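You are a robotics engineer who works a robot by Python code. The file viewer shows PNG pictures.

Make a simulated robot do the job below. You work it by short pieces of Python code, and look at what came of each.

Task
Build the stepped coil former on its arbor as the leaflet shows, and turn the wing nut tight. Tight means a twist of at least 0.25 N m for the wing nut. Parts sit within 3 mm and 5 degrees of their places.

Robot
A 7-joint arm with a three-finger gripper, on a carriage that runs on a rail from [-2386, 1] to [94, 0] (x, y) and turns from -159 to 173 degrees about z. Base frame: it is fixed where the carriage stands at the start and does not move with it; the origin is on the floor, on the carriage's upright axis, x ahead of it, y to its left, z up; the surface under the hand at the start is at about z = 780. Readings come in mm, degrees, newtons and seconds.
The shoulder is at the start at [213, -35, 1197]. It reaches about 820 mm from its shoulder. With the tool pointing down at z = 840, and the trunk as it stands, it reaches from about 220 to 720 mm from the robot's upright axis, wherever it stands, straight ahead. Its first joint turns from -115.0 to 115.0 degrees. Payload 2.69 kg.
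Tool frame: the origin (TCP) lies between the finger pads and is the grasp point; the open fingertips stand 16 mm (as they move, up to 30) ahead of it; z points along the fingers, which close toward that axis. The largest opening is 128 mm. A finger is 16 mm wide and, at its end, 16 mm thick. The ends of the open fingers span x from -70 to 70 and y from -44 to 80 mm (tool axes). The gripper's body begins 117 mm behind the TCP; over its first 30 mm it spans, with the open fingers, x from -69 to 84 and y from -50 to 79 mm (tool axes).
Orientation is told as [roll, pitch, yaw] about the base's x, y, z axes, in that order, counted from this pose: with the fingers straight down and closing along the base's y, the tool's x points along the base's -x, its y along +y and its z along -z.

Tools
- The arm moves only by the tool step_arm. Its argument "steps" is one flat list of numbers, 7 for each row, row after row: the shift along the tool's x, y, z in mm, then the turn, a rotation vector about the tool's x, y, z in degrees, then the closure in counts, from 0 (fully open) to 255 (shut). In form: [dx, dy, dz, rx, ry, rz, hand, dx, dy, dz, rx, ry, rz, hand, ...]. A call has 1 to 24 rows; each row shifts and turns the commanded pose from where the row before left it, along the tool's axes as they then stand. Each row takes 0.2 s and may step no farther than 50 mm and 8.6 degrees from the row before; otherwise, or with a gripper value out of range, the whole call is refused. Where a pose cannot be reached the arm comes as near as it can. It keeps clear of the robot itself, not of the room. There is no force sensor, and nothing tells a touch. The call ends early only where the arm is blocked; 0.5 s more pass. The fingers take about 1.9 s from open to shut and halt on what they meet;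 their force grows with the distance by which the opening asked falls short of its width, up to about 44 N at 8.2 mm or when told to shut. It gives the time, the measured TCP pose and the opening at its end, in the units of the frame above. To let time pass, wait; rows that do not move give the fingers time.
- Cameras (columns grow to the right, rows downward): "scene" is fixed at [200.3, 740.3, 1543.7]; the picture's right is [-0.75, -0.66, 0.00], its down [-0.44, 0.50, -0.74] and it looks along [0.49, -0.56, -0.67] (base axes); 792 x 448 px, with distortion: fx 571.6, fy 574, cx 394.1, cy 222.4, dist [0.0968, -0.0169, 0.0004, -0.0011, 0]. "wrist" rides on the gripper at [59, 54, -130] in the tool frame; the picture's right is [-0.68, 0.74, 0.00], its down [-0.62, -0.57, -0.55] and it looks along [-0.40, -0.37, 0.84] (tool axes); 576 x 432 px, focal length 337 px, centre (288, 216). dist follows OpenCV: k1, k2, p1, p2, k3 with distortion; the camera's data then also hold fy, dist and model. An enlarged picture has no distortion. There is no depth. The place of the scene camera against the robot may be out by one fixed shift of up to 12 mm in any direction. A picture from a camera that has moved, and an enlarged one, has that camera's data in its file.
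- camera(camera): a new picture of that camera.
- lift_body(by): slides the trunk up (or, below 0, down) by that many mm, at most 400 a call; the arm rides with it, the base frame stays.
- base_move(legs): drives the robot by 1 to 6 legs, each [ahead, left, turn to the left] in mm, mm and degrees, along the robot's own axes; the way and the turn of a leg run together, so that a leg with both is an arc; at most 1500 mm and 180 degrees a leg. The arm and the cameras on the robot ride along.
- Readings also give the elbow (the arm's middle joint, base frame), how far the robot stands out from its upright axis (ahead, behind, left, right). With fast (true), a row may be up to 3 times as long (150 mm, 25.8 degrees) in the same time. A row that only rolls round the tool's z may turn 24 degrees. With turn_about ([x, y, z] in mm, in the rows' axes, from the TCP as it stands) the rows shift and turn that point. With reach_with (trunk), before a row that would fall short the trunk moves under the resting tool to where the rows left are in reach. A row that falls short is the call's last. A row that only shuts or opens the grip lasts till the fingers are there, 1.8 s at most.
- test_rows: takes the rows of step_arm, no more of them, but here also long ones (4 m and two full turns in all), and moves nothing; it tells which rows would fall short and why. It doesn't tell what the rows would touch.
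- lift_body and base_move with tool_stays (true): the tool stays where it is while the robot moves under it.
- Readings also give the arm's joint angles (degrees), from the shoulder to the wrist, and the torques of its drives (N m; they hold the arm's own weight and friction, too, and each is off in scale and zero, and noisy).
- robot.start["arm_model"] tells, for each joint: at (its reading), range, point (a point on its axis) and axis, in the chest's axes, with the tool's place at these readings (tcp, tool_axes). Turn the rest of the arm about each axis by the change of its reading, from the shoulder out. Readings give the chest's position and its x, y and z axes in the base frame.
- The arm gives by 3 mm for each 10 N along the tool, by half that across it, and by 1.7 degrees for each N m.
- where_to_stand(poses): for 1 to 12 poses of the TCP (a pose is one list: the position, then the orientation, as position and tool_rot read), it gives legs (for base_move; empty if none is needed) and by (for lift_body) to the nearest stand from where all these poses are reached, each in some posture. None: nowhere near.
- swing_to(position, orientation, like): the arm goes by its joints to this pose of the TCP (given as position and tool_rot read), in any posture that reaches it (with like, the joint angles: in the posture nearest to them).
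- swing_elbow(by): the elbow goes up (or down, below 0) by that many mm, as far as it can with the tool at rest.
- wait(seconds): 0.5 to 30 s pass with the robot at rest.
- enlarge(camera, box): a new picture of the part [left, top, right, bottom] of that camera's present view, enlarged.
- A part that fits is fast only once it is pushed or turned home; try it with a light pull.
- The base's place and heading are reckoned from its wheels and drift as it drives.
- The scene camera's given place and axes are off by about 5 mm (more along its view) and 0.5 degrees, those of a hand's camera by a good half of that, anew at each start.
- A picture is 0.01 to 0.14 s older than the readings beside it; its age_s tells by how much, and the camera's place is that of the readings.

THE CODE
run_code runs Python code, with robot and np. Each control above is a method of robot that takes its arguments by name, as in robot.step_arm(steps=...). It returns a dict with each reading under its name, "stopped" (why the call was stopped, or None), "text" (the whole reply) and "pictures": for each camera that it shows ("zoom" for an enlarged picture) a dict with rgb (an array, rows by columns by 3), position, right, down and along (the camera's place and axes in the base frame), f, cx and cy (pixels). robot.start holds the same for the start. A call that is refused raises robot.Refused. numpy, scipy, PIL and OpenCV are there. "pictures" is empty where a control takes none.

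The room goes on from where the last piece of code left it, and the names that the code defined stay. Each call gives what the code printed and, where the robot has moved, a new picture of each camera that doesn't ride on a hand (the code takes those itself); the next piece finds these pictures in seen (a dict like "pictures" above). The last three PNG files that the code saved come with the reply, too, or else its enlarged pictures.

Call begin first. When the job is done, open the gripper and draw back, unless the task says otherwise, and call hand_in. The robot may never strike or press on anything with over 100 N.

Request:
begin()

```text
The code runs in /workdir/runs/start0.
time_s: 0.0
position: [521.0, -80.5, 1161.6]
tool_rot: [-0.1, 0.0, -0.1]
opening: 128.3
joint angles: [12.9, -4.5, 9.4, 102.3, -23.1, 80.8, -31.4]
joint torques: [0.56, -0.24, -9.91, -5.26, 0.1, 0.1, -0.06]
elbow: [292.5, -49.0, 1494.3]
trunk travel left (down, up): [-834.0, 156.0]
robot x, y, heading: [-1.7, 0.4, 0.3]
stands out: [601.0, 2596.0, 257.0, 219.0]
chest position: [0.0, -0.8, 1216.9]
chest axes: [[1.0, 0.0, 0.0], [0.0, 1.0, 0.0], [0.0, 0.0, 1.0]]
at 0 s; pictures: scene
```

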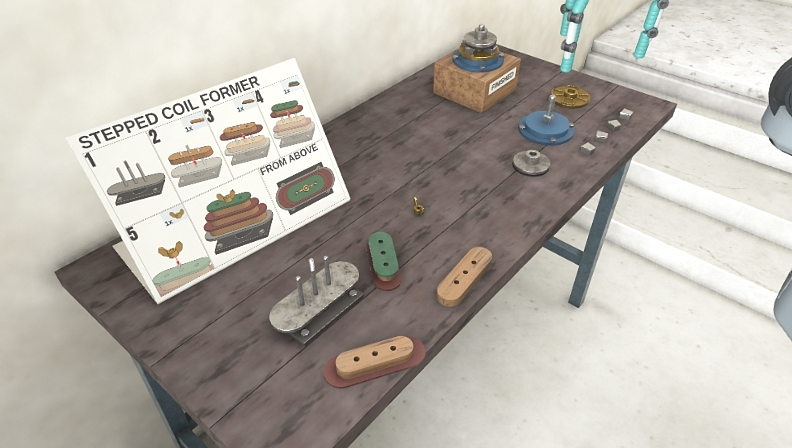

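```python
from PIL import Image
print({k:v for k,v in robot.start.items() if k not in('pictures',)})
def sv(p,name):
    Image.fromarray(p['rgb'].astype('uint8')).save(name)
r=robot.enlarge(camera='scene',box=[60,50,360,310]); sv(r['pictures']['zoom'],'a.png')
print({k:v for k,v in r['pictures']['zoom'].items() if k!='rgb'}, r['pictures']['zoom']['rgb'].shape)
r=robot.enlarge(camera='scene',box=[255,180,505,400]); sv(r['pictures']['zoom'],'b.png')
r=robot.camera(camera='wrist'); sv(r['pictures']['wrist'],'c.png')
print({k:v for k,v in r['pictures']['wrist'].items() if k!='rgb'})
```

```text
{'stopped': None, 'text': 'time_s: 0.0\nposition: [521.0, -80.5, 1161.6]\ntool_rot: [-0.1, 0.0, -0.1]\nopening: 128.3\njoint angles: [12.9, -4.5, 9.4, 102.3, -23.1, 80.8, -31.4]\njoint torques: [0.56, -0.24, -9.91, -5.26, 0.1, 0.1, -0.06]\nelbow: [292.5, -49.0, 1494.3]\ntrunk travel left (down, up): [-834.0, 156.0]\nrobot x, y, heading: [-1.7, 0.4, 0.3]\nstands out: [601.0, 2596.0, 257.0, 219.0]\nchest position: [0.0, -0.8, 1216.9]\nchest axes: [[1.0, 0.0, 0.0], [0.0, 1.0, 0.0], [0.0, 0.0, 1.0]]', 'time_s': 0.0, 'position': [521.0, -80.5, 1161.6], 'tool_rot': [-0.1, 0.0, -0.1], 'opening': 128.3, 'joint angles': [12.9, -4.5, 9.4, 102.3, -23.1, 80.8, -31.4], 'joint torques': [0.56, -0.24, -9.91, -5.26, 0.1, 0.1, -0.06], 'elbow': [292.5, -49.0, 1494.3], 'trunk travel left (down, up)': [-834.0, 156.0], 'robot x, y, heading': [-1.7, 0.4, 0.3], 'stands out': [601.0, 2596.0, 257.0, 219.0], 'chest position': [0.0, -0.8, 1216.9], 'chest axes': [[1.0, 0.0, 0.0], [0.0, 1.0, 0.0], [0.0, 0.0, 1.0]], 'arm_model': {'at': [12.93, -4.54, 9.4, 102.31, -23.06, 80.81, -31.45], 'range': [[-112.0, 112.0], [-135.0, 135.0], [-18.0, 155.0], [2.0, 147.0], [-164.0, 164.0], [-164.0, 164.0], [-172.0, 172.0]], 'point':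 [[60.0, 0.0, -100.0], [213.0, -35.1, -20.0], [213.0, -35.1, 0.0], [293.7, -47.0, 277.6], [375.1, -59.0, 282.7], [520.8, -80.5, 224.0], [520.8, -80.5, 154.0]], 'axis': [[0.0, 0.0, -1.0], [0.0, 0.0, -1.0], [0.1459, 0.9893, 0.0], [0.1459, 0.9893, 0.0], [0.9192, -0.1355, -0.3698], [0.4519, 0.7387, -0.5001], [0.0001, 0.0, -1.0]], 'slides': [False, False, False, False, False, False, False], 'tcp': [520.8, -80.5, -56.0], 'tool_axes': [[-1.0, 0.0001, -0.0001], [0.0001, 1.0, 0.0], [0.0001, 0.0, -1.0]]}}
{'position': array([ 200.3,  740.3, 1543.7]), 'right': array([-0.7487, -0.6629,  0.    ]), 'down': array([-0.4422,  0.4995, -0.745 ]), 'along': array([ 0.4938, -0.5578, -0.6671]), 'f': 993.5, 'cx': 689.2, 'cy': 295.8, 'age_s': 0.034} (447, 792, 3)
{'position': array([ 461.1,  -25.7, 1290.5]), 'right': array([6.759e-01, 7.369e-01, 2.000e-04]), 'down': array([ 0.6163, -0.5655,  0.5481]), 'along': array([ 0.404 , -0.3704, -0.8365]), 'f': 337.0, 'cx': 288.0, 'cy': 216.0, 'age_s': 0.015}
at 0 s; pictures: a.png, b.png, c.png
```

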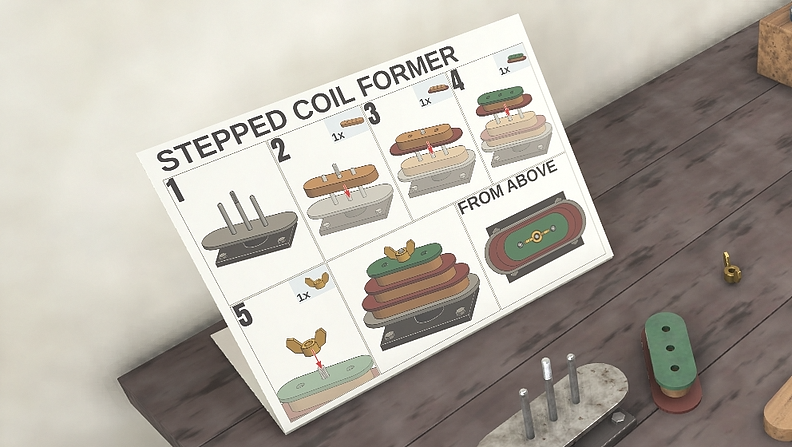

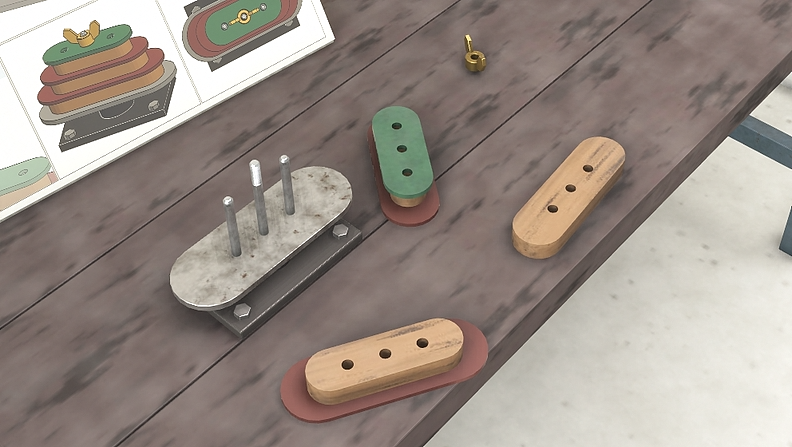

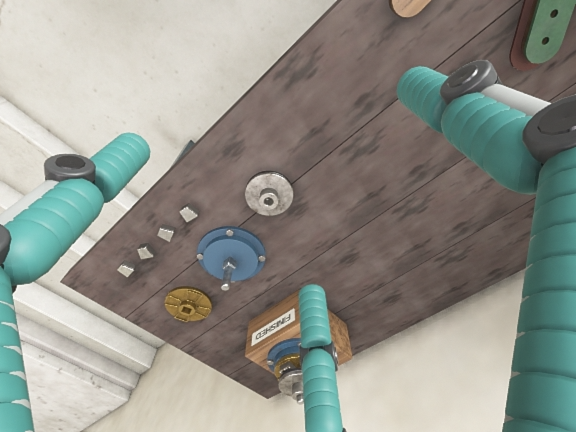

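```python
r=robot.enlarge(camera='scene',box=[150,70,320,200]); sv(r['pictures']['zoom'],'a.png')
r=robot.enlarge(camera='scene',box=[180,160,345,270]); sv(r['pictures']['zoom'],'b.png')
r=robot.enlarge(camera='scene',box=[100,190,260,305]); sv(r['pictures']['zoom'],'c.png')
```

```text
at 0 s; pictures: a.png, b.png, c.png
```

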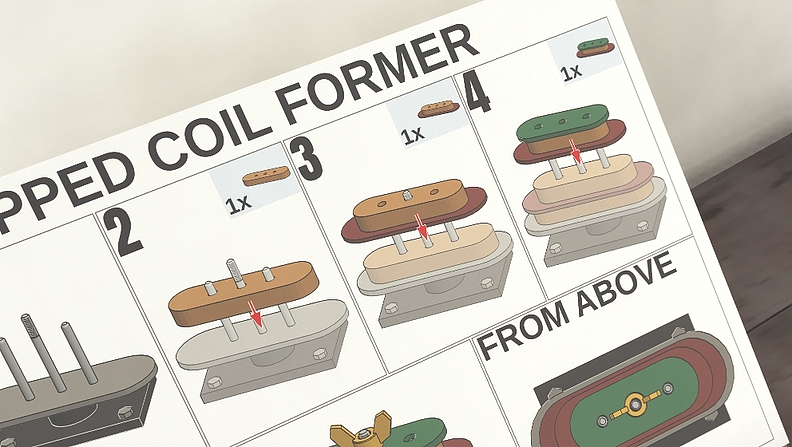

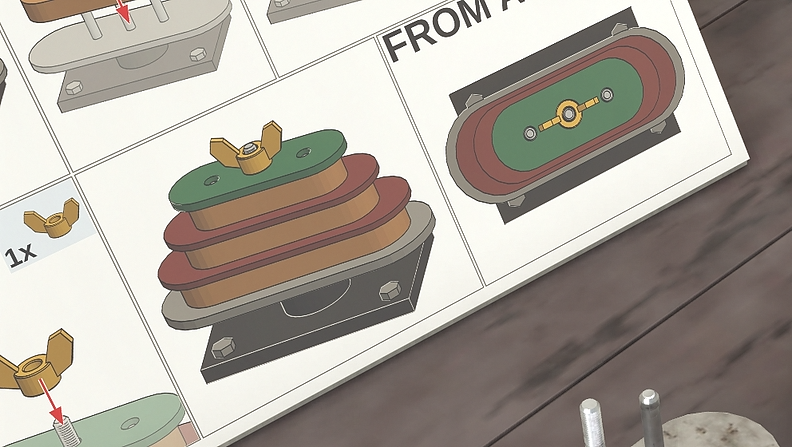

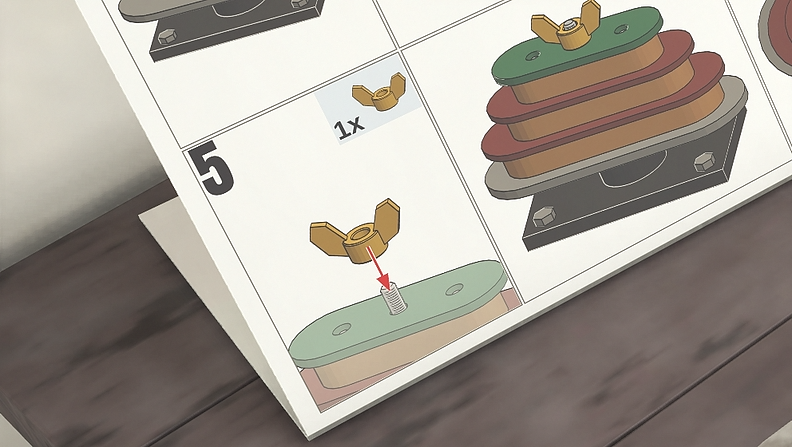

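```python
import cv2
from scipy.spatial.transform import Rotation as Rot
S0=robot.start['pictures']['scene']
print({k:v for k,v in S0.items() if k!='rgb'})
def ray(p,u,v):
    f=p['f']; fy=p.get('fy',f)
    if p.get('dist') is not None:
        K=np.array([[f,0,p['cx']],[0,fy,p['cy']],[0,0,1.]])
        x,y=cv2.undistortPoints(np.array([[[u,v]]],float),K,np.array(p['dist'],float))[0,0]
    else:
        x=(u-p['cx'])/f; y=(v-p['cy'])/fy
    d=x*np.array(p['right'])+y*np.array(p['down'])+np.array(p['along'])
    return np.array(p['position'],float),d/np.linalg.norm(d)
def hit(p,u,v,z):
    o,d=ray(p,u,v); return o+d*(z-o[2])/d[2]
def proj(p,P):
    P=np.atleast_2d(np.array(P,float))-p['position']
    c=np.stack([P@p['right'],P@p['down'],P@p['along']],1)
    f=p['f']; fy=p.get('fy',f)
    if p.get('dist') is not None:
        K=np.array([[f,0,p['cx']],[0,fy,p['cy']],[0,0,1.]])
        return cv2.projectPoints(c,np.zeros(3),np.zeros(3),K,np.array(p['dist'],float))[0][:,0]
    return np.stack([c[:,0]/c[:,2]*f+p['cx'],c[:,1]/c[:,2]*fy+p['cy']],1)
for n,(u,v,z) in dict(arbor=(316,293,815),plain=(464,272,798),red=(374,353,801),green=(384,252,805),nut=(419,210,785),t1=(55,271,780),t2=(677,103,780),t3=(340,447,780),l1=(158,303,780),l2=(351,201,780),disc=(531,162,785)).items():
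    print(n,hit(S0,u,v,z).round(1))
r=robot.enlarge(camera='scene',box=[520,0,720,112]); sv(r['pictures']['zoom'],'a.png')
r=robot.enlarge(camera='scene',box=[255,245,385,350]); sv(r['pictures']['zoom'],'b.png'); Zarb=r['pictures']['zoom']
r=robot.enlarge(camera='scene',box=[355,185,495,310]); sv(r['pictures']['zoom'],'c.png')
```

```text
{'position': array([ 200.3,  740.3, 1543.7]), 'right': array([-0.7487, -0.6629,  0.    ]), 'down': array([-0.4422,  0.4995, -0.745 ]), 'along': array([ 0.4938, -0.5578, -0.6671]), 'f': 571.6, 'cx': 394.1, 'cy': 222.4, 'fy': 574.0, 'dist': array([ 0.0968, -0.0169,  0.0004, -0.0011,  0.    ]), 'model': 'radial', 'age_s': 0.034}
arbor [720.6 349.8 815. ]
plain [571.7 133.  798. ]
red [573.4 365.6 801. ]
green [707.3 195.5 805. ]
nut [748.9  44.  785. ]
t1 [1131.4  597.6  780. ]
t2 [ 528.5 -710.8  780. ]
t3 [514.9 497.3 780. ]
l1 [930.9 521.9 780. ]
l2 [877.2 111.4 780. ]
disc [ 666.2 -248.7  785. ]
at 0 s; pictures: a.png, b.png, c.png
```

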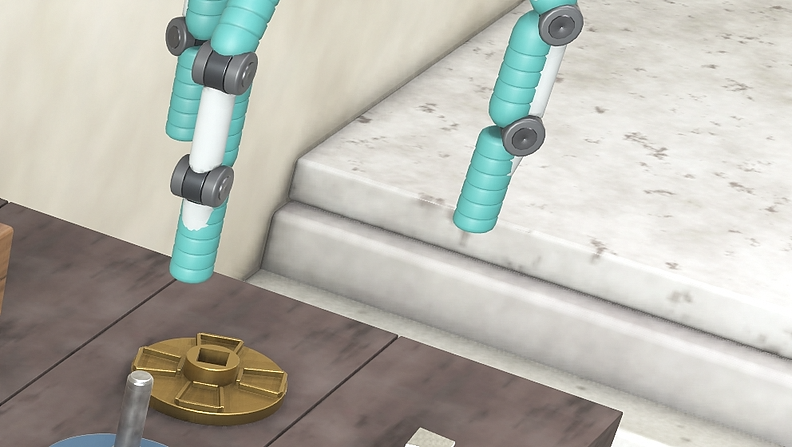

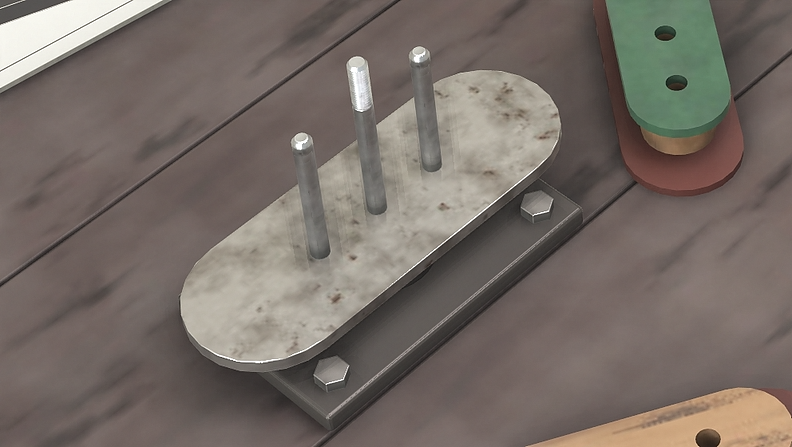

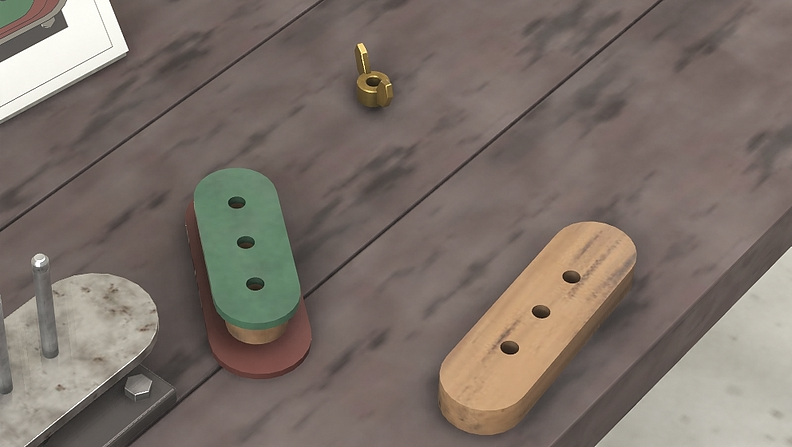

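```python
R0=np.diag([-1.,1,-1])
def Rof(rpy): return Rot.from_euler('xyz',rpy,degrees=True).as_matrix()@R0
def rpyof(R): return Rot.from_matrix(R@R0.T).as_euler('xyz',degrees=True)
for poses in ([[720,350,850,0,0,0],[720,350,950,0,0,0],[572,133,795,0,0,0],[573,365,795,0,0,0],[707,195,795,0,0,0],[749,44,795,0,0,0]],):
    print(robot.where_to_stand(poses=poses)['text'])
ims=[]
for h in (0,128,170,210,255):
    r=robot.step_arm(steps=[0,0,0,0,0,0,h])
    print(h,r['opening'],r['position'],r['time_s'],list(r['pictures']))
    w=robot.camera(camera='wrist')['pictures']['wrist']
    z=robot.enlarge(camera='scene',box=[540,0,700,90])['pictures']['zoom']
    ims.append((w,z))
Image.fromarray(np.vstack([np.hstack([ims[i][0]['rgb'] for i in (1,2)]),np.hstack([ims[i][0]['rgb'] for i in (3,4)])]).astype('uint8')).save('a.png')
Image.fromarray(np.vstack([np.hstack([ims[i][1]['rgb'] for i in (1,2)]),np.hstack([ims[i][1]['rgb'] for i in (3,4)])]).astype('uint8')).save('b.png')
print(r['text'])
```

```text
legs: [[91.1, 0.0, 0.0], [0.0, 0.0, 30.0]]
by: 0.0
0 128.3 [521.0, -80.6, 1161.6] 0.3 []
128 64.2 [521.0, -80.6, 1161.6] 1.6 []
170 43.0 [521.0, -80.6, 1161.6] 2.4 []
210 22.8 [521.0, -80.6, 1161.6] 3.1 []
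255 2.6 [521.0, -80.6, 1161.6] 4.0 []
time_s: 4.0
position: [521.0, -80.6, 1161.6]
tool_rot: [-0.1, 0.0, -0.1]
opening: 2.6
joint angles: [12.9, -4.5, 9.4, 102.3, -23.1, 80.8, -31.5]
joint torques: [0.53, -0.27, -9.85, -5.25, 0.11, 0.1, -0.07]
elbow: [292.5, -49.0, 1494.3]
joints allow a turn about the tool's z of: [220.0, -150.0]
trunk travel left (down, up): [-834.0, 156.0]
robot x, y, heading: [-1.7, 0.4, 0.3]
stands out: [590.0, 2596.0, 257.0, 218.0]
chest position: [0.0, -0.8, 1216.9]
chest axes: [[1.0, 0.0, 0.0], [0.0, 1.0, 0.0], [0.0, 0.0, 1.0]]
at 4 s; pictures: scene, a.png, b.png
```

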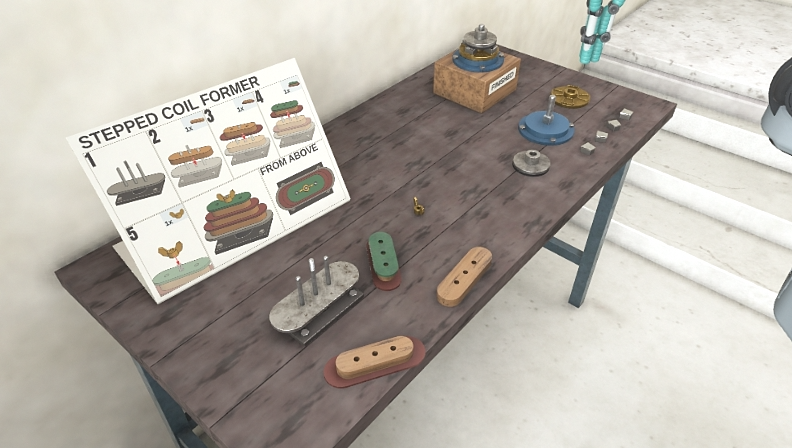

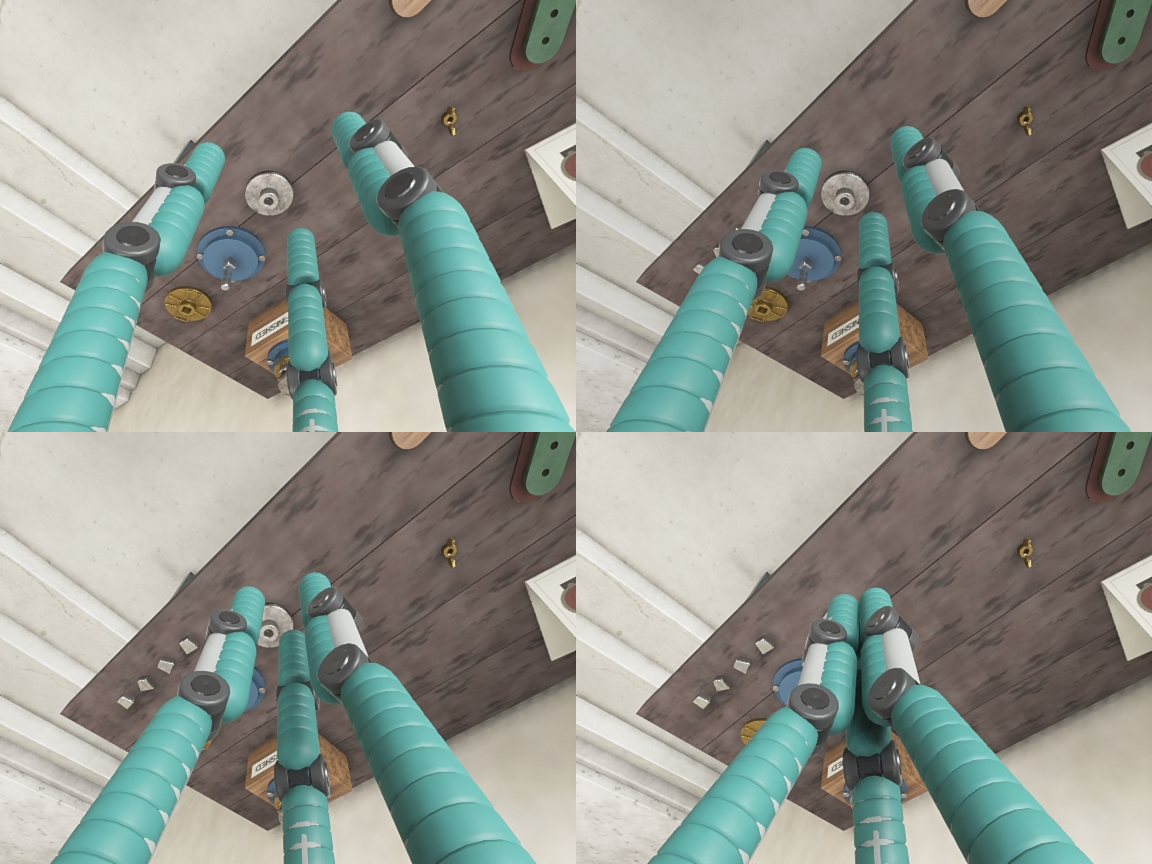

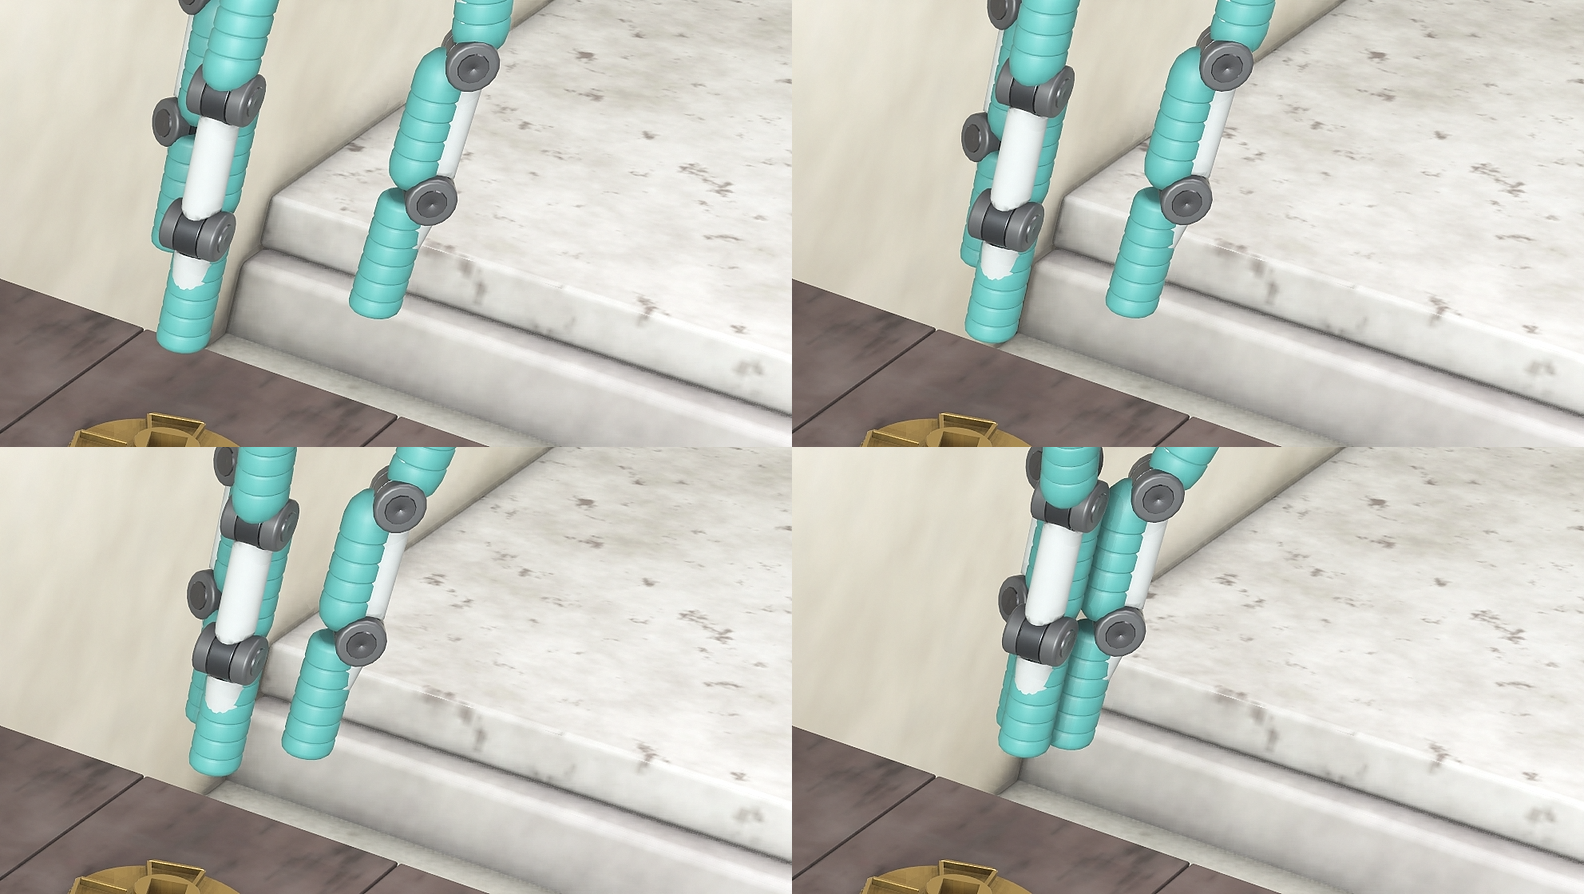

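```python
r=robot.step_arm(steps=[0,0,0,0,0,0,0])
r=robot.base_move(legs=[[91,0,0],[0,0,28]])
print(r['text'])
w=robot.camera(camera='wrist')['pictures']['wrist']; sv(w,'a.png')
```

```text
time_s: 8.3
position: [588.6, 174.8, 1160.9]
tool_rot: [-0.1, -0.1, 27.8]
opening: 127.8
joint angles: [12.8, -4.6, 9.4, 102.3, -23.3, 80.8, -31.2]
joint torques: [1.51, 0.07, -10.25, -5.09, 0.12, -0.03, -0.1]
elbow: [371.3, 98.2, 1495.7]
trunk travel left (down, up): [-834.0, 156.0]
robot x, y, heading: [93.0, 2.3, 27.9]
stands out: [601.0, 2431.0, 1366.0, 219.0]
chest position: [90.9, 0.7, 1216.6]
chest axes: [[0.8837, 0.4681, -0.0002], [-0.4681, 0.8837, -0.0006], [-0.0001, 0.0006, 1.0]]
at 8 s; pictures: scene, a.png
```

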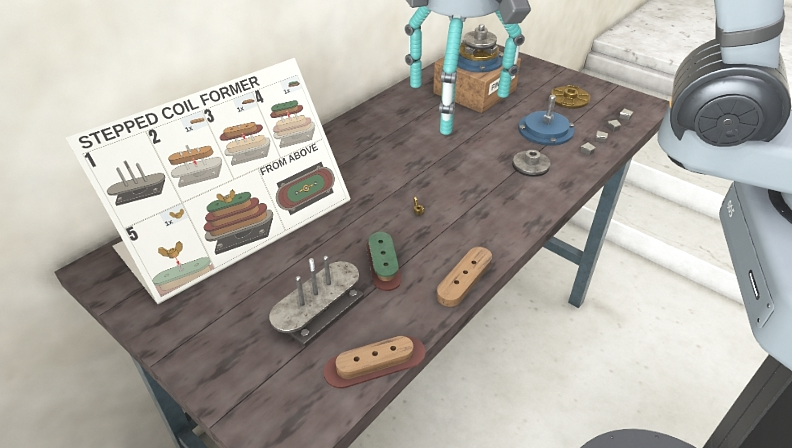

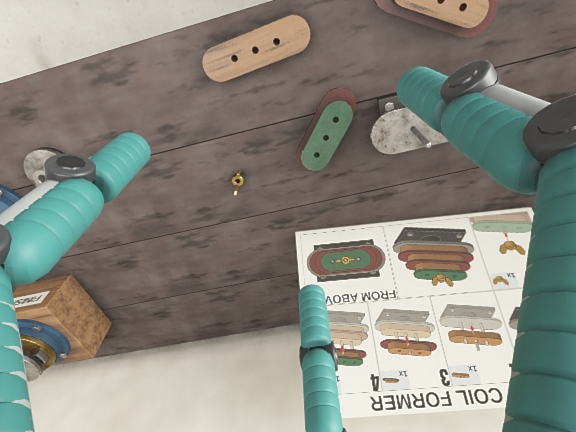

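```python
import time
ST={'hand':0,'last':r}
def pose(r=None):
    r=r or ST['last']
    return np.array(r['position'],float),Rof(r['tool_rot'])
def mkrows(P0,Ra,P1,Rb,hand,step=40,ang=8,nmin=1):
    rv=Rot.from_matrix(Ra.T@Rb).as_rotvec()
    n=int(max(nmin,np.ceil(np.linalg.norm(P1-P0)/step),np.ceil(np.degrees(np.linalg.norm(rv))/ang)))
    rows=[];R=Ra.copy();dR=Rot.from_rotvec(rv/n).as_matrix()
    for i in range(n):
        rows.append(list(R.T@((P1-P0)/n))+list(np.degrees(rv/n))+[hand]); R=R@dR
    return rows
def run(rows,**kw):
    for i in range(0,len(rows),24):
        r=robot.step_arm(steps=[float(x) for row in rows[i:i+24] for x in row],**kw)
        ST['last']=r
        if r['stopped']:
            print('STOPPED',r['stopped']); print(r['text']); ST['cmd']=pose(r); break
    return r
ST['cmd']=pose(r)
def go(P=None,rpy=None,R=None,hand=None,step=40,ang=8,nmin=1,pr=True):
    P0,Ra=ST['cmd']
    P1=P0 if P is None else np.array(P,float)
    Rb=R if R is not None else (Ra if rpy is None else Rof(rpy))
    if hand is not None: ST['hand']=hand
    ST['cmd']=(P1,Rb)
    r=run(mkrows(P0,Ra,P1,Rb,ST['hand'],step,ang,nmin))
    if pr: show(r)
    return r
def show(r):
    P,R=ST['cmd']
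    print('t',r['time_s'],'pos',r['position'],'rot',r['tool_rot'],'err',(np.array(r['position'])-P).round(1),'open',r['opening'],'q',r['joint angles'],'tau',r['joint torques'],'chestz',r['chest position'][2])
def test(P,rpy):
    P0,Ra=ST['cmd']
    rows=mkrows(P0,Ra,np.array(P,float),Rof(rpy),0,50,8.5)
    if len(rows)>24: rows=mkrows(P0,Ra,np.array(P,float),Rof(rpy),0,100,20)
    return robot.test_rows(steps=[float(x) for row in rows for x in row])['text']
for n,(a,b,z) in dict(arbor=((301.6,305.5),(320.5,291),812),plain=((455,283),(472,262),798),red=((356.5,359),(393.5,348),801),green=((381,242),(386,263),805)).items():
    A=hit(S0,*a,z);B=hit(S0,*b,z);print(n,((A+B)/2).round(1),np.linalg.norm(A-B).round(1),np.degrees(np.arctan2(*(B-A)[1::-1])).round(1))
for P,yaw in (([720,350,850],90),([720,350,850],-90),([720,350,950],90),([720,350,950],-90),([572,133,810],90),([572,133,810],-90),([749,44,810],0)):
    print(P,yaw,test(P,[0,0,yaw]))
```

```text
arbor [720.4 361.2 812. ] 41.8 -90.3
plain [571.7 134.  798. ] 61.6 -82.9
red [571.5 365.  801. ] 60.0 -119.1
green [707.6 196.7 805. ] 55.1 141.9
[720, 350, 850] 90 every row is in reach
[720, 350, 850] -90 every row is in reach
[720, 350, 950] 90 every row is in reach
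[720, 350, 950] -90 every row is in reach
[572, 133, 810] 90 every row is in reach
[572, 133, 810] -90 every row is in reach
[749, 44, 810] 0 every row is in reach
at 8 s; pictures: scene
```

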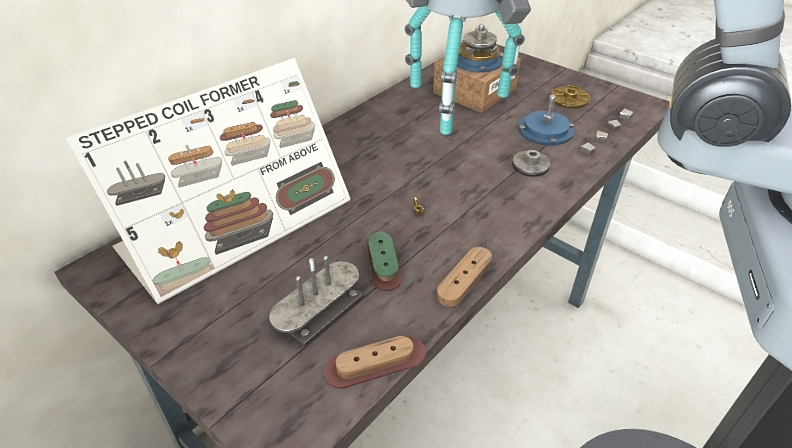

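```python
VIEWS=[]
def snap(name=None,keep=True):
    r=robot.camera(camera='wrist'); p=r['pictures']['wrist']; p=dict(p)
    p['tp'],p['tR']=pose(r) if 'position' in r else pose()
    if keep: VIEWS.append(p)
    if name: sv(p,name)
    return p
go([640,250,1000],[0,0,45]); snap()
go([640,250,960],[0,0,90]); snap()
go([720,350,960],[0,0,90]); snap()
go([700,330,980],[0,0,135]); snap()
def grid(ps,name,c=2):
    a=[(p['rgb'] if isinstance(p,dict) else p).astype('uint8') for p in ps]
    while len(a)%c: a.append(np.zeros_like(a[0]))
    Image.fromarray(np.vstack([np.hstack(a[i:i+c]) for i in range(0,len(a),c)])).save(name)
grid(VIEWS,'a.png')
print(robot.camera(camera='wrist').keys())
```

```text
t 10.4 pos [642.4, 250.1, 1000.4] rot [-0.1, 0.1, 45.2] err [2.4 0.1 0.4] open 127.8 q [8.9, -7.0, 37.6, 98.5, -13.6, 51.2, -32.4] tau [0.88, -0.07, -14.23, -4.6, 0.05, 0.18, -0.1] chestz 1215.3
t 12.2 pos [640.7, 246.7, 959.6] rot [-0.1, 0.3, 90.0] err [ 0.7 -3.3 -0.4] open 127.8 q [14.1, -14.3, 42.9, 99.9, -11.7, 43.2, -72.8] tau [0.97, -0.07, -15.03, -3.58, 0.11, -0.01, -0.05] chestz 1215.3
t 13.5 pos [721.1, 347.8, 957.9] rot [0.2, 0.5, 89.8] err [ 1.1 -2.2 -2.1] open 127.8 q [4.1, -7.0, 66.6, 47.0, -22.7, 79.0, -81.3] tau [1.06, -0.67, -18.7, -4.93, 0.13, 0.15, -0.05] chestz 1215.3
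t 15.2 pos [701.1, 327.7, 979.1] rot [0.2, 0.2, 135.1] err [ 1.1 -2.3 -0.9] open 127.8 q [11.1, -15.3, 57.1, 62.6, -19.8, 71.0, -122.6] tau [0.24, 0.27, -17.76, -5.31, 0.0, 0.2, -0.11] chestz 1215.3
dict_keys(['stopped', 'text', 'taken', 'pictures'])
at 15 s; pictures: scene, a.png
```

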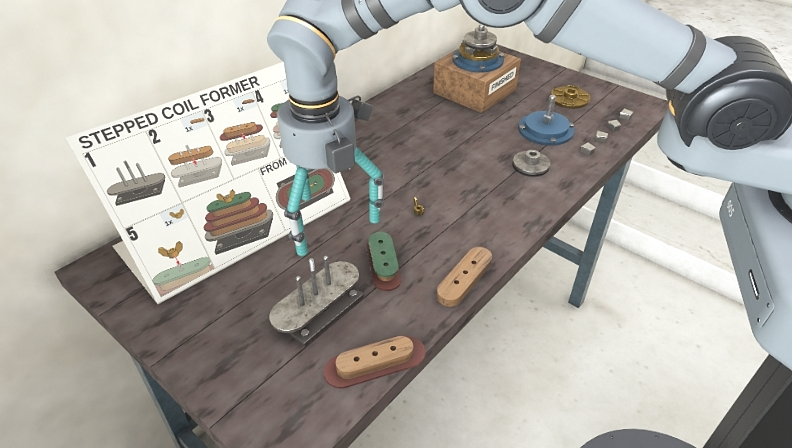

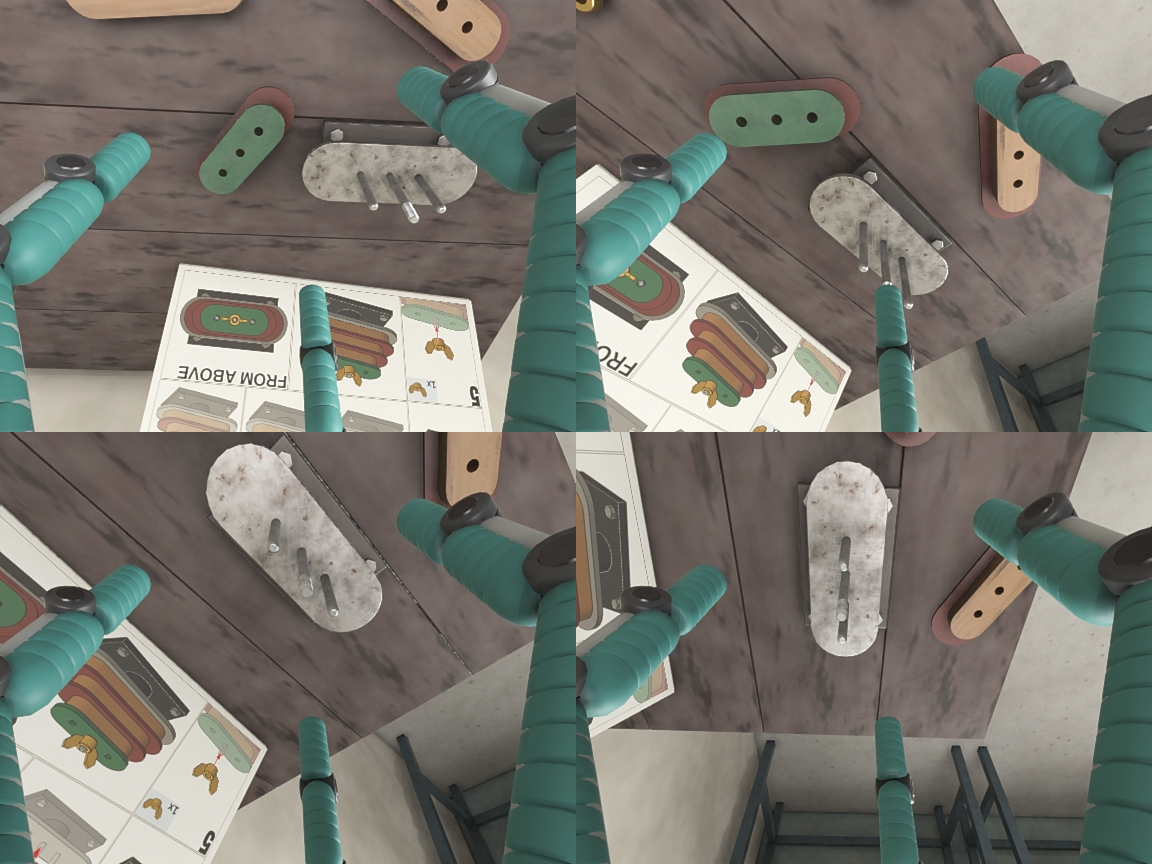

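```python
for i in range(2):
    r=robot.wait(seconds=1); ST['last']=r; show(r)
r=robot.enlarge(camera='wrist',box=[200,60,344,228]); z=r['pictures']['zoom']; sv(z,'a.png')
print({k:v for k,v in z.items() if k!='rgb'},z['rgb'].shape, r['taken'], r['text'])
p=snap(keep=False); print({k:v for k,v in p.items() if k!='rgb'})
for p in VIEWS+[p]:
    print((p['tR'].T@(p['position']-p['tp'])).round(2),(p['tR'].T@p['right']).round(4),(p['tR'].T@p['along']).round(4))
```

```text
t 16.2 pos [701.5, 327.8, 979.5] rot [0.1, 0.2, 135.2] err [ 1.5 -2.2 -0.5] open 127.8 q [11.1, -15.2, 57.2, 62.5, -19.8, 71.1, -122.7] tau [0.58, -0.19, -17.86, -5.11, 0.05, 0.1, -0.08] chestz 1215.3
t 17.2 pos [701.5, 327.8, 979.6] rot [0.1, 0.2, 135.2] err [ 1.5 -2.2 -0.4] open 127.8 q [11.1, -15.2, 57.2, 62.5, -19.8, 71.1, -122.7] tau [0.66, -0.21, -17.81, -5.07, 0.07, 0.09, -0.06] chestz 1215.3
Traceback (most recent call last):
  File "code8", line 5, in <module>
    print({k:v for k,v in z.items() if k!='rgb'},z['rgb'].shape, r['taken'], r['text'])
                                                                 ~^^^^^^^^^
KeyError: 'taken'
at 17 s; pictures: scene, a.png
```

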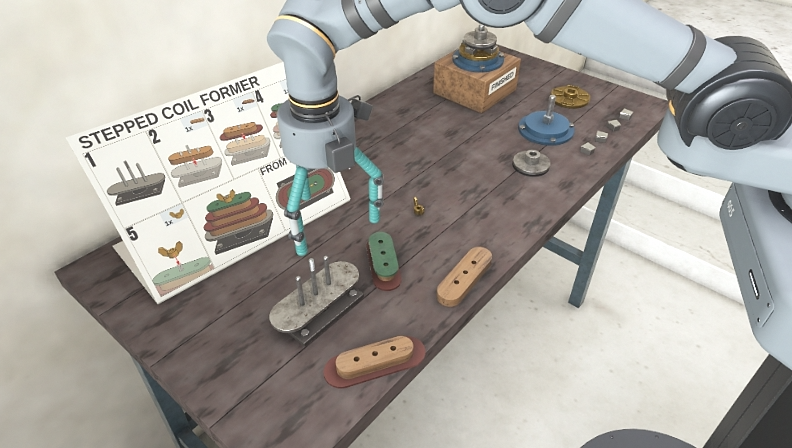

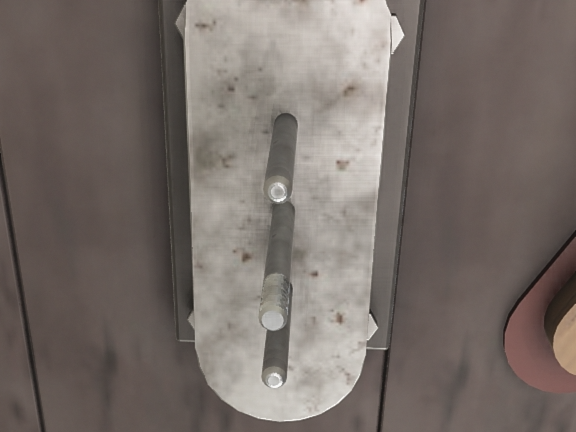

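```python
print({k:v for k,v in z.items() if k!='rgb'},z['rgb'].shape, r.keys(), r['text'])
p=snap(keep=False); print({k:v for k,v in p.items() if k!='rgb'})
for p in VIEWS+[p]:
    print((p['tR'].T@(p['position']-p['tp'])).round(2),(p['tR'].T@p['right']).round(4),(p['tR'].T@p['along']).round(4))
print(robot.camera(camera='wrist')['taken'])
```

```text
{'position': array([ 706.7,  248. , 1107.5]), 'right': array([-0.999 , -0.0449,  0.0011]), 'down': array([-0.037 ,  0.8363,  0.547 ]), 'along': array([-0.0254,  0.5464, -0.8371]), 'f': 866.5, 'cx': 329.1, 'cy': 401.1, 'age_s': 0.019} (432, 576, 3) dict_keys(['stopped', 'text', '2.57 times; it has an f, cx and cy of its own', 'pictures']) 2.57 times; it has an f, cx and cy of its own
{'position': array([ 706.7,  248. , 1107.5]), 'right': array([-0.999 , -0.0449,  0.0011]), 'down': array([-0.037 ,  0.8363,  0.547 ]), 'along': array([-0.0254,  0.5464, -0.8371]), 'f': 337.0, 'cx': 288.0, 'cy': 216.0, 'age_s': 0.019, 'tp': array([701.5, 327.8, 979.6]), 'tR': array([[ 0.70956641, -0.70463746,  0.00124704],
       [-0.70462992, -0.70956536, -0.00369806],
       [ 0.00349065,  0.00174532, -0.99999238]])}
[  58.66   53.65 -128.79] [-6.779e-01  7.352e-01  2.000e-04] [-0.4025 -0.3713  0.8367]
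[  57.87   52.58 -128.79] [-6.768e-01  7.361e-01  6.000e-04] [-0.4033 -0.3715  0.8363]
[  58.72   52.95 -130.21] [-6.744e-01  7.384e-01 -5.000e-04] [-0.4058 -0.3701  0.8357]
[  60.46   53.16 -127.6 ] [-0.6767  0.7362 -0.0019] [-0.4062 -0.3714  0.8348]
[  60.37   53.18 -127.6 ] [-0.6772  0.7358 -0.0022] [-0.406  -0.3713  0.835 ]
at 17 s; pictures: none, as the robot has not moved
```

```python
def mosaic(n=2,box=(0,0,576,432)):
    # sharp wrist picture from n x n enlarged tiles
    l,t,rr,b=box; w=(rr-l)/n; h=(b-t)/n; tiles=[]
    for j in range(n):
        for i in range(n):
            tiles.append(robot.enlarge(camera='wrist',box=[l+i*w,t+j*h,l+(i+1)*w,t+(j+1)*h])['pictures']['zoom'])
    p=dict(tiles[0]); p['tiles']=[(t_['f'],t_['cx'],t_['cy']) for t_ in tiles]
    p['rgb']=np.vstack([np.hstack([tiles[j*n+i]['rgb'] for i in range(n)]) for j in range(n)])
    p['tp'],p['tR']=pose(); p['cmd']=(ST['cmd'][0].copy(),ST['cmd'][1].copy()); p['q']=ST['last']['joint angles']
    p['chest']=(ST['last']['chest position'],ST['last']['chest axes'])
    return p
def settle(s=0.6):
    r=robot.wait(seconds=s); ST['last']=r; return r
t0=time.time()
M=[mosaic()]
print(time.time()-t0,M[0]['tiles'])
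for P,yaw in (([700,330,960],100),([690,300,960],60),([680,290,970],15),([680,270,970],-30),([670,260,970],-75),([660,290,970],-110)):
    go(P,[0,0,yaw],pr=False); show(settle()); M.append(mosaic())
print(time.time()-t0)
grid([cv2.resize(m['rgb'],(576,432),interpolation=cv2.INTER_AREA) for m in M],'a.png',3)
sv(M[2],'b.png')
```

```text
2.7569706439971924 [(673.9, 576.0, 432.0), (673.9, 0.0, 432.0), (673.9, 576.0, 0.0), (673.9, 0.0, 0.0)]
t 19.3 pos [699.7, 328.3, 960.3] rot [0.3, 0.2, 100.1] err [-0.3 -1.7  0.3] open 127.8 q [8.4, -11.7, 58.8, 64.1, -18.4, 67.3, -87.3] tau [0.61, -0.27, -17.95, -4.99, 0.07, 0.11, -0.08] chestz 1215.3
t 22.1 pos [690.7, 296.5, 957.8] rot [0.2, 0.0, 60.1] err [ 0.7 -3.5 -2.2] open 127.8 q [7.4, -7.7, 53.2, 76.7, -15.5, 58.5, -47.6] tau [0.51, -0.21, -16.74, -4.69, 0.11, 0.08, -0.07] chestz 1215.3
t 24.4 pos [679.3, 286.7, 969.7] rot [-0.1, 0.1, 15.1] err [-0.7 -3.3 -0.3] open 127.8 q [2.8, -0.9, 49.5, 81.8, -15.2, 57.1, -4.3] tau [0.66, -0.3, -16.28, -4.59, 0.08, 0.12, -0.09] chestz 1215.3
t 26.6 pos [680.6, 267.2, 970.0] rot [-0.1, 0.0, -30.1] err [ 0.6 -2.8  0. ] open 127.8 q [-1.6, 7.5, 47.9, 85.0, -14.7, 55.0, 37.6] tau [0.57, -0.27, -16.11, -4.55, 0.08, 0.07, -0.09] chestz 1215.3
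t 28.7 pos [668.8, 256.8, 971.1] rot [0.2, -0.1, -75.1] err [-1.2 -3.2  1.1] open 127.8 q [-7.8, 16.7, 46.2, 89.1, -13.8, 52.1, 80.4] tau [0.66, -0.25, -15.74, -4.49, 0.06, 0.05, -0.09] chestz 1215.3
t 30.6 pos [660.1, 288.2, 971.2] rot [0.0, 0.0, -109.9] err [ 0.1 -1.8  1.2] open 127.8 q [-14.6, 21.6, 47.6, 85.8, -14.4, 54.4, 116.4] tau [0.76, -0.18, -16.37, -4.46, 0.07, 0.02, -0.09] chestz 1215.3
25.711393117904663
at 31 s; pictures: scene, a.png, b.png
```

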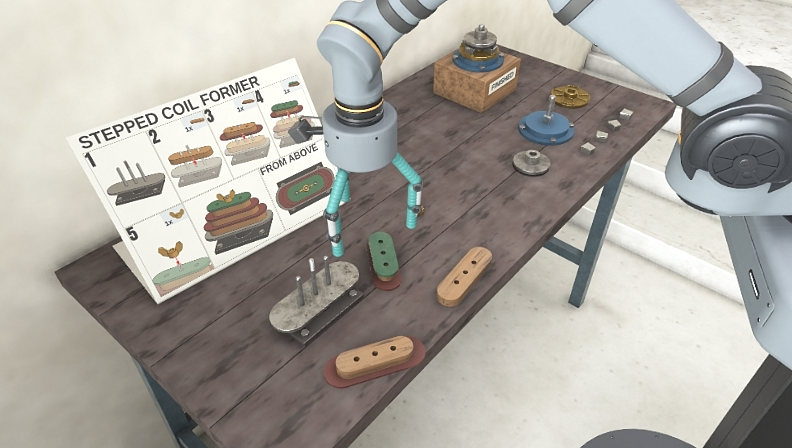

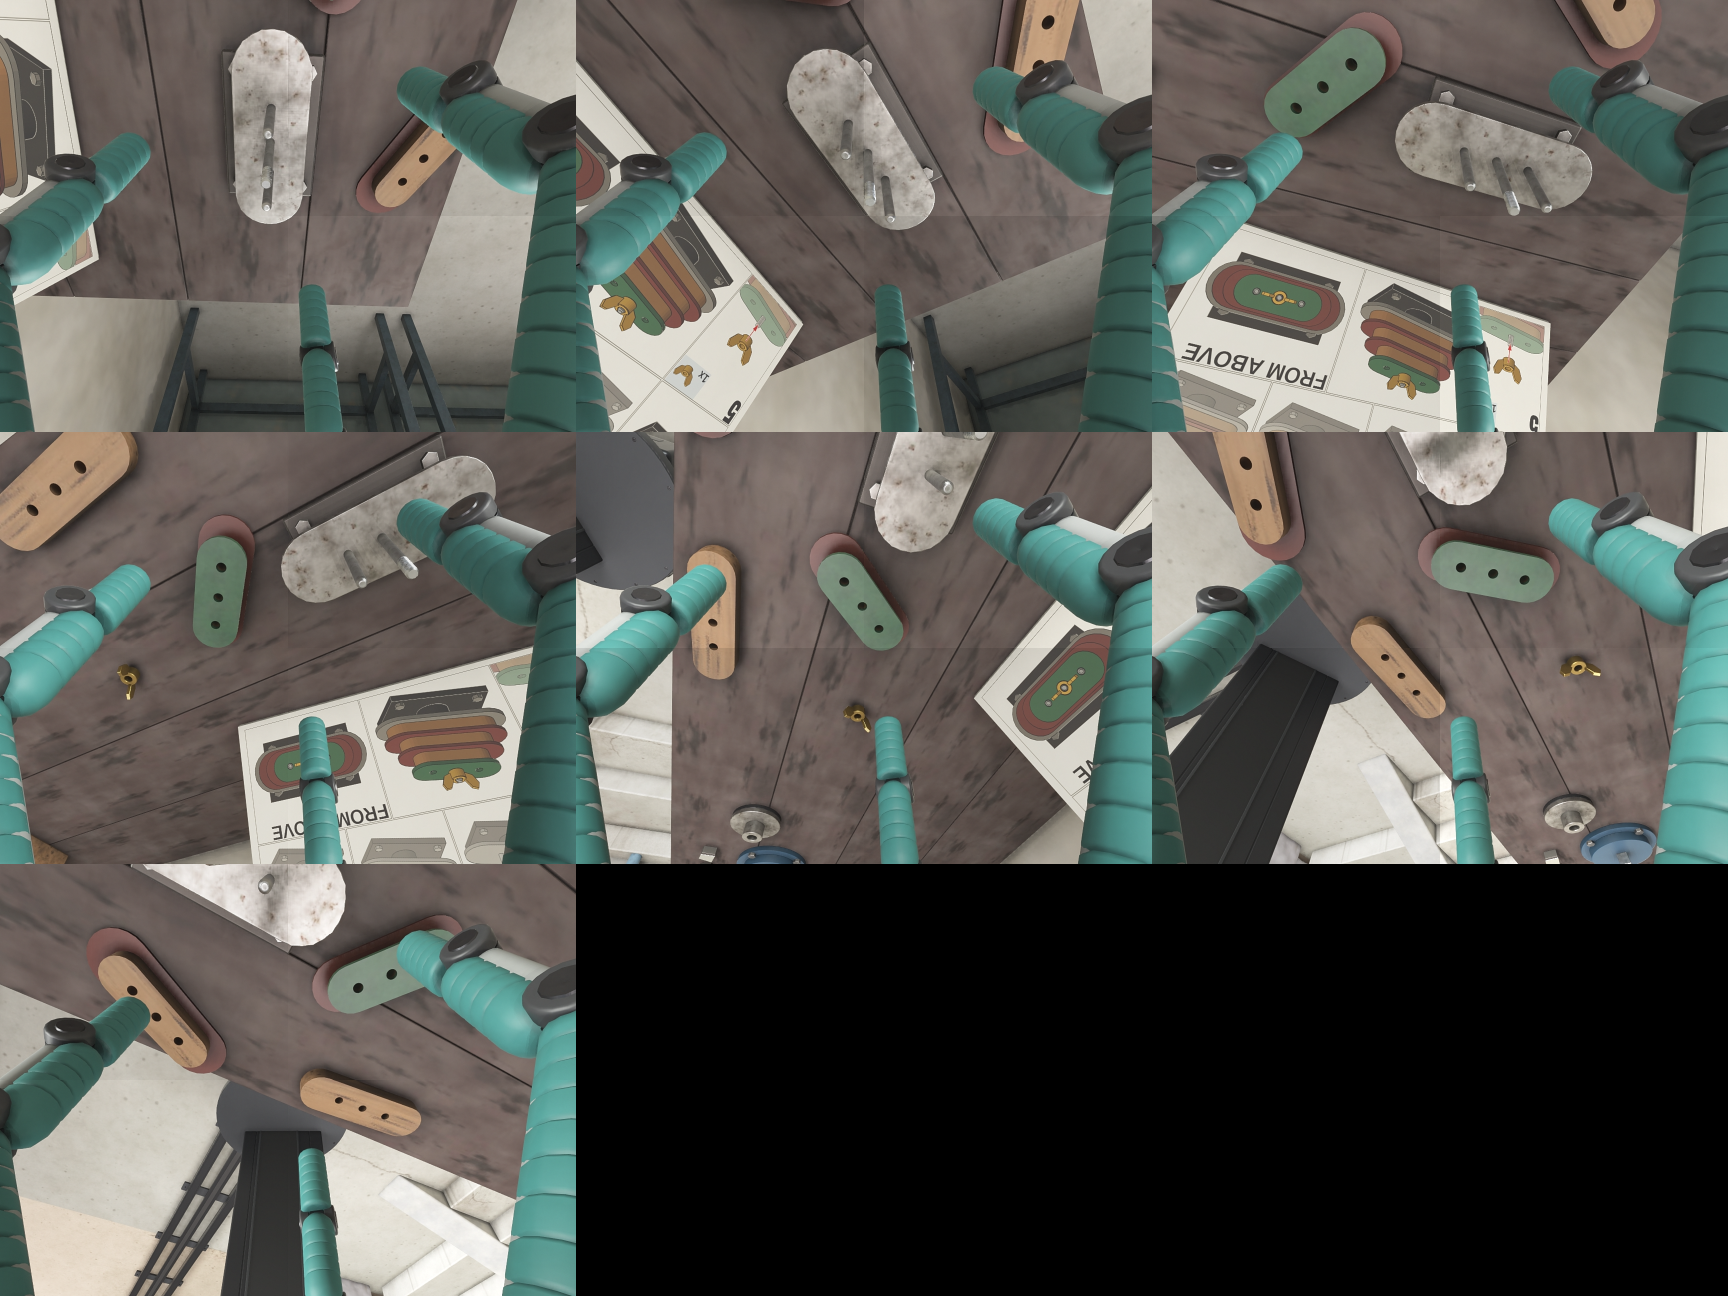

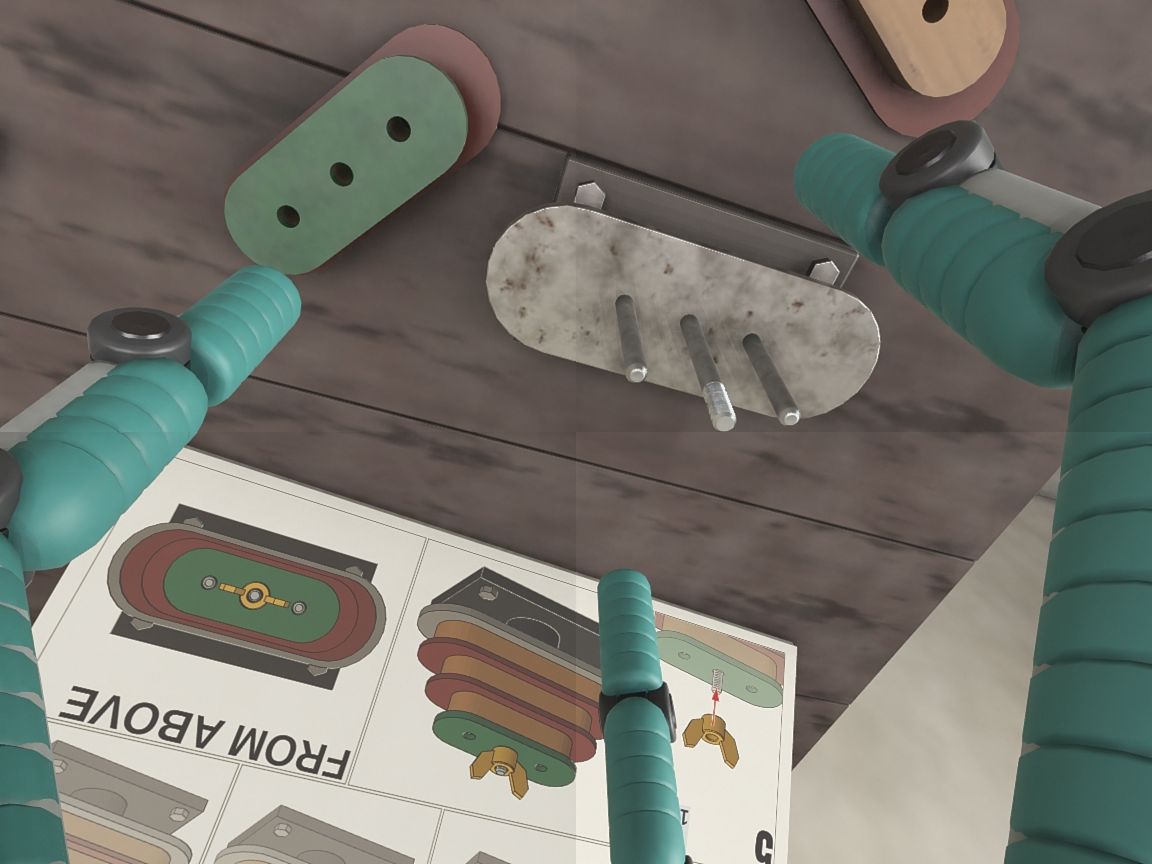

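```python
for P,yaw in (([700,350,965],-110),([715,365,960],-70),([700,380,965],-25),([660,370,965],15),([600,350,930],45),([620,200,930],60),([600,150,900],90),([700,120,900],20)):
    go(P,[0,0,yaw],pr=False); show(settle()); M.append(mosaic())
grid([cv2.resize(m['rgb'],(576,432),interpolation=cv2.INTER_AREA) for m in M[7:]],'a.png',3)
```

```text
t 32.1 pos [699.7, 347.8, 964.5] rot [0.0, 0.0, -109.8] err [-0.3 -2.2 -0.5] open 127.8 q [-11.3, 12.3, 60.2, 59.6, -19.5, 70.8, 117.2] tau [0.38, -0.14, -18.4, -4.87, 0.11, -0.07, -0.07] chestz 1215.3
t 34.1 pos [714.1, 362.3, 958.9] rot [-0.2, -0.4, -69.9] err [-0.9 -2.7 -1.1] open 127.8 q [-4.7, 2.8, 66.3, 47.3, -22.6, 78.7, 77.6] tau [0.51, -0.15, -19.06, -5.14, 0.06, 0.0, -0.04] chestz 1215.3
t 36.7 pos [699.4, 377.9, 963.0] rot [-0.3, -0.1, -25.0] err [-0.6 -2.1 -2. ] open 127.8 q [-1.4, -3.8, 64.6, 50.0, -22.1, 77.5, 36.3] tau [0.51, -0.24, -18.67, -5.31, 0.11, 0.05, -0.07] chestz 1215.3
t 38.8 pos [659.1, 368.3, 964.9] rot [-0.5, 0.1, 15.1] err [-0.9 -1.7 -0.1] open 127.8 q [3.2, -11.7, 54.9, 71.3, -17.6, 63.5, 4.3] tau [0.37, -0.19, -17.13, -5.03, 0.11, 0.1, -0.06] chestz 1215.3
t 40.7 pos [599.2, 345.9, 929.5] rot [-0.3, 0.3, 45.1] err [-0.8 -4.1 -0.5] open 127.8 q [7.9, -20.7, 49.5, 94.1, -11.5, 42.7, -15.0] tau [0.52, -0.2, -15.43, -4.02, 0.09, 0.22, -0.06] chestz 1215.3
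t 42.6 pos [619.1, 197.1, 932.5] rot [0.0, 0.4, 60.0] err [-0.9 -2.9  2.5] open 127.8 q [23.3, -21.6, 42.5, 110.7, -8.5, 31.3, -41.3] tau [0.34, -0.28, -13.93, -3.25, 0.06, 0.12, -0.06] chestz 1216.5
t 44.4 pos [600.2, 147.0, 899.1] rot [-0.1, 0.3, 89.8] err [ 0.2 -3.  -0.9] open 127.8 q [31.2, -26.7, 45.1, 119.0, -5.7, 18.2, -70.0] tau [0.31, -0.24, -13.34, -2.3, 0.01, 0.12, -0.06] chestz 1216.5
t 47.2 pos [698.9, 116.2, 899.9] rot [-0.1, 0.1, 20.3] err [-1.1 -3.8 -0.1] open 127.8 q [25.4, -9.1, 53.9, 93.7, -9.9, 37.7, -18.1] tau [0.49, -0.31, -16.22, -3.43, 0.09, 0.01, -0.06] chestz 1216.5
at 47 s; pictures: scene, a.png
```

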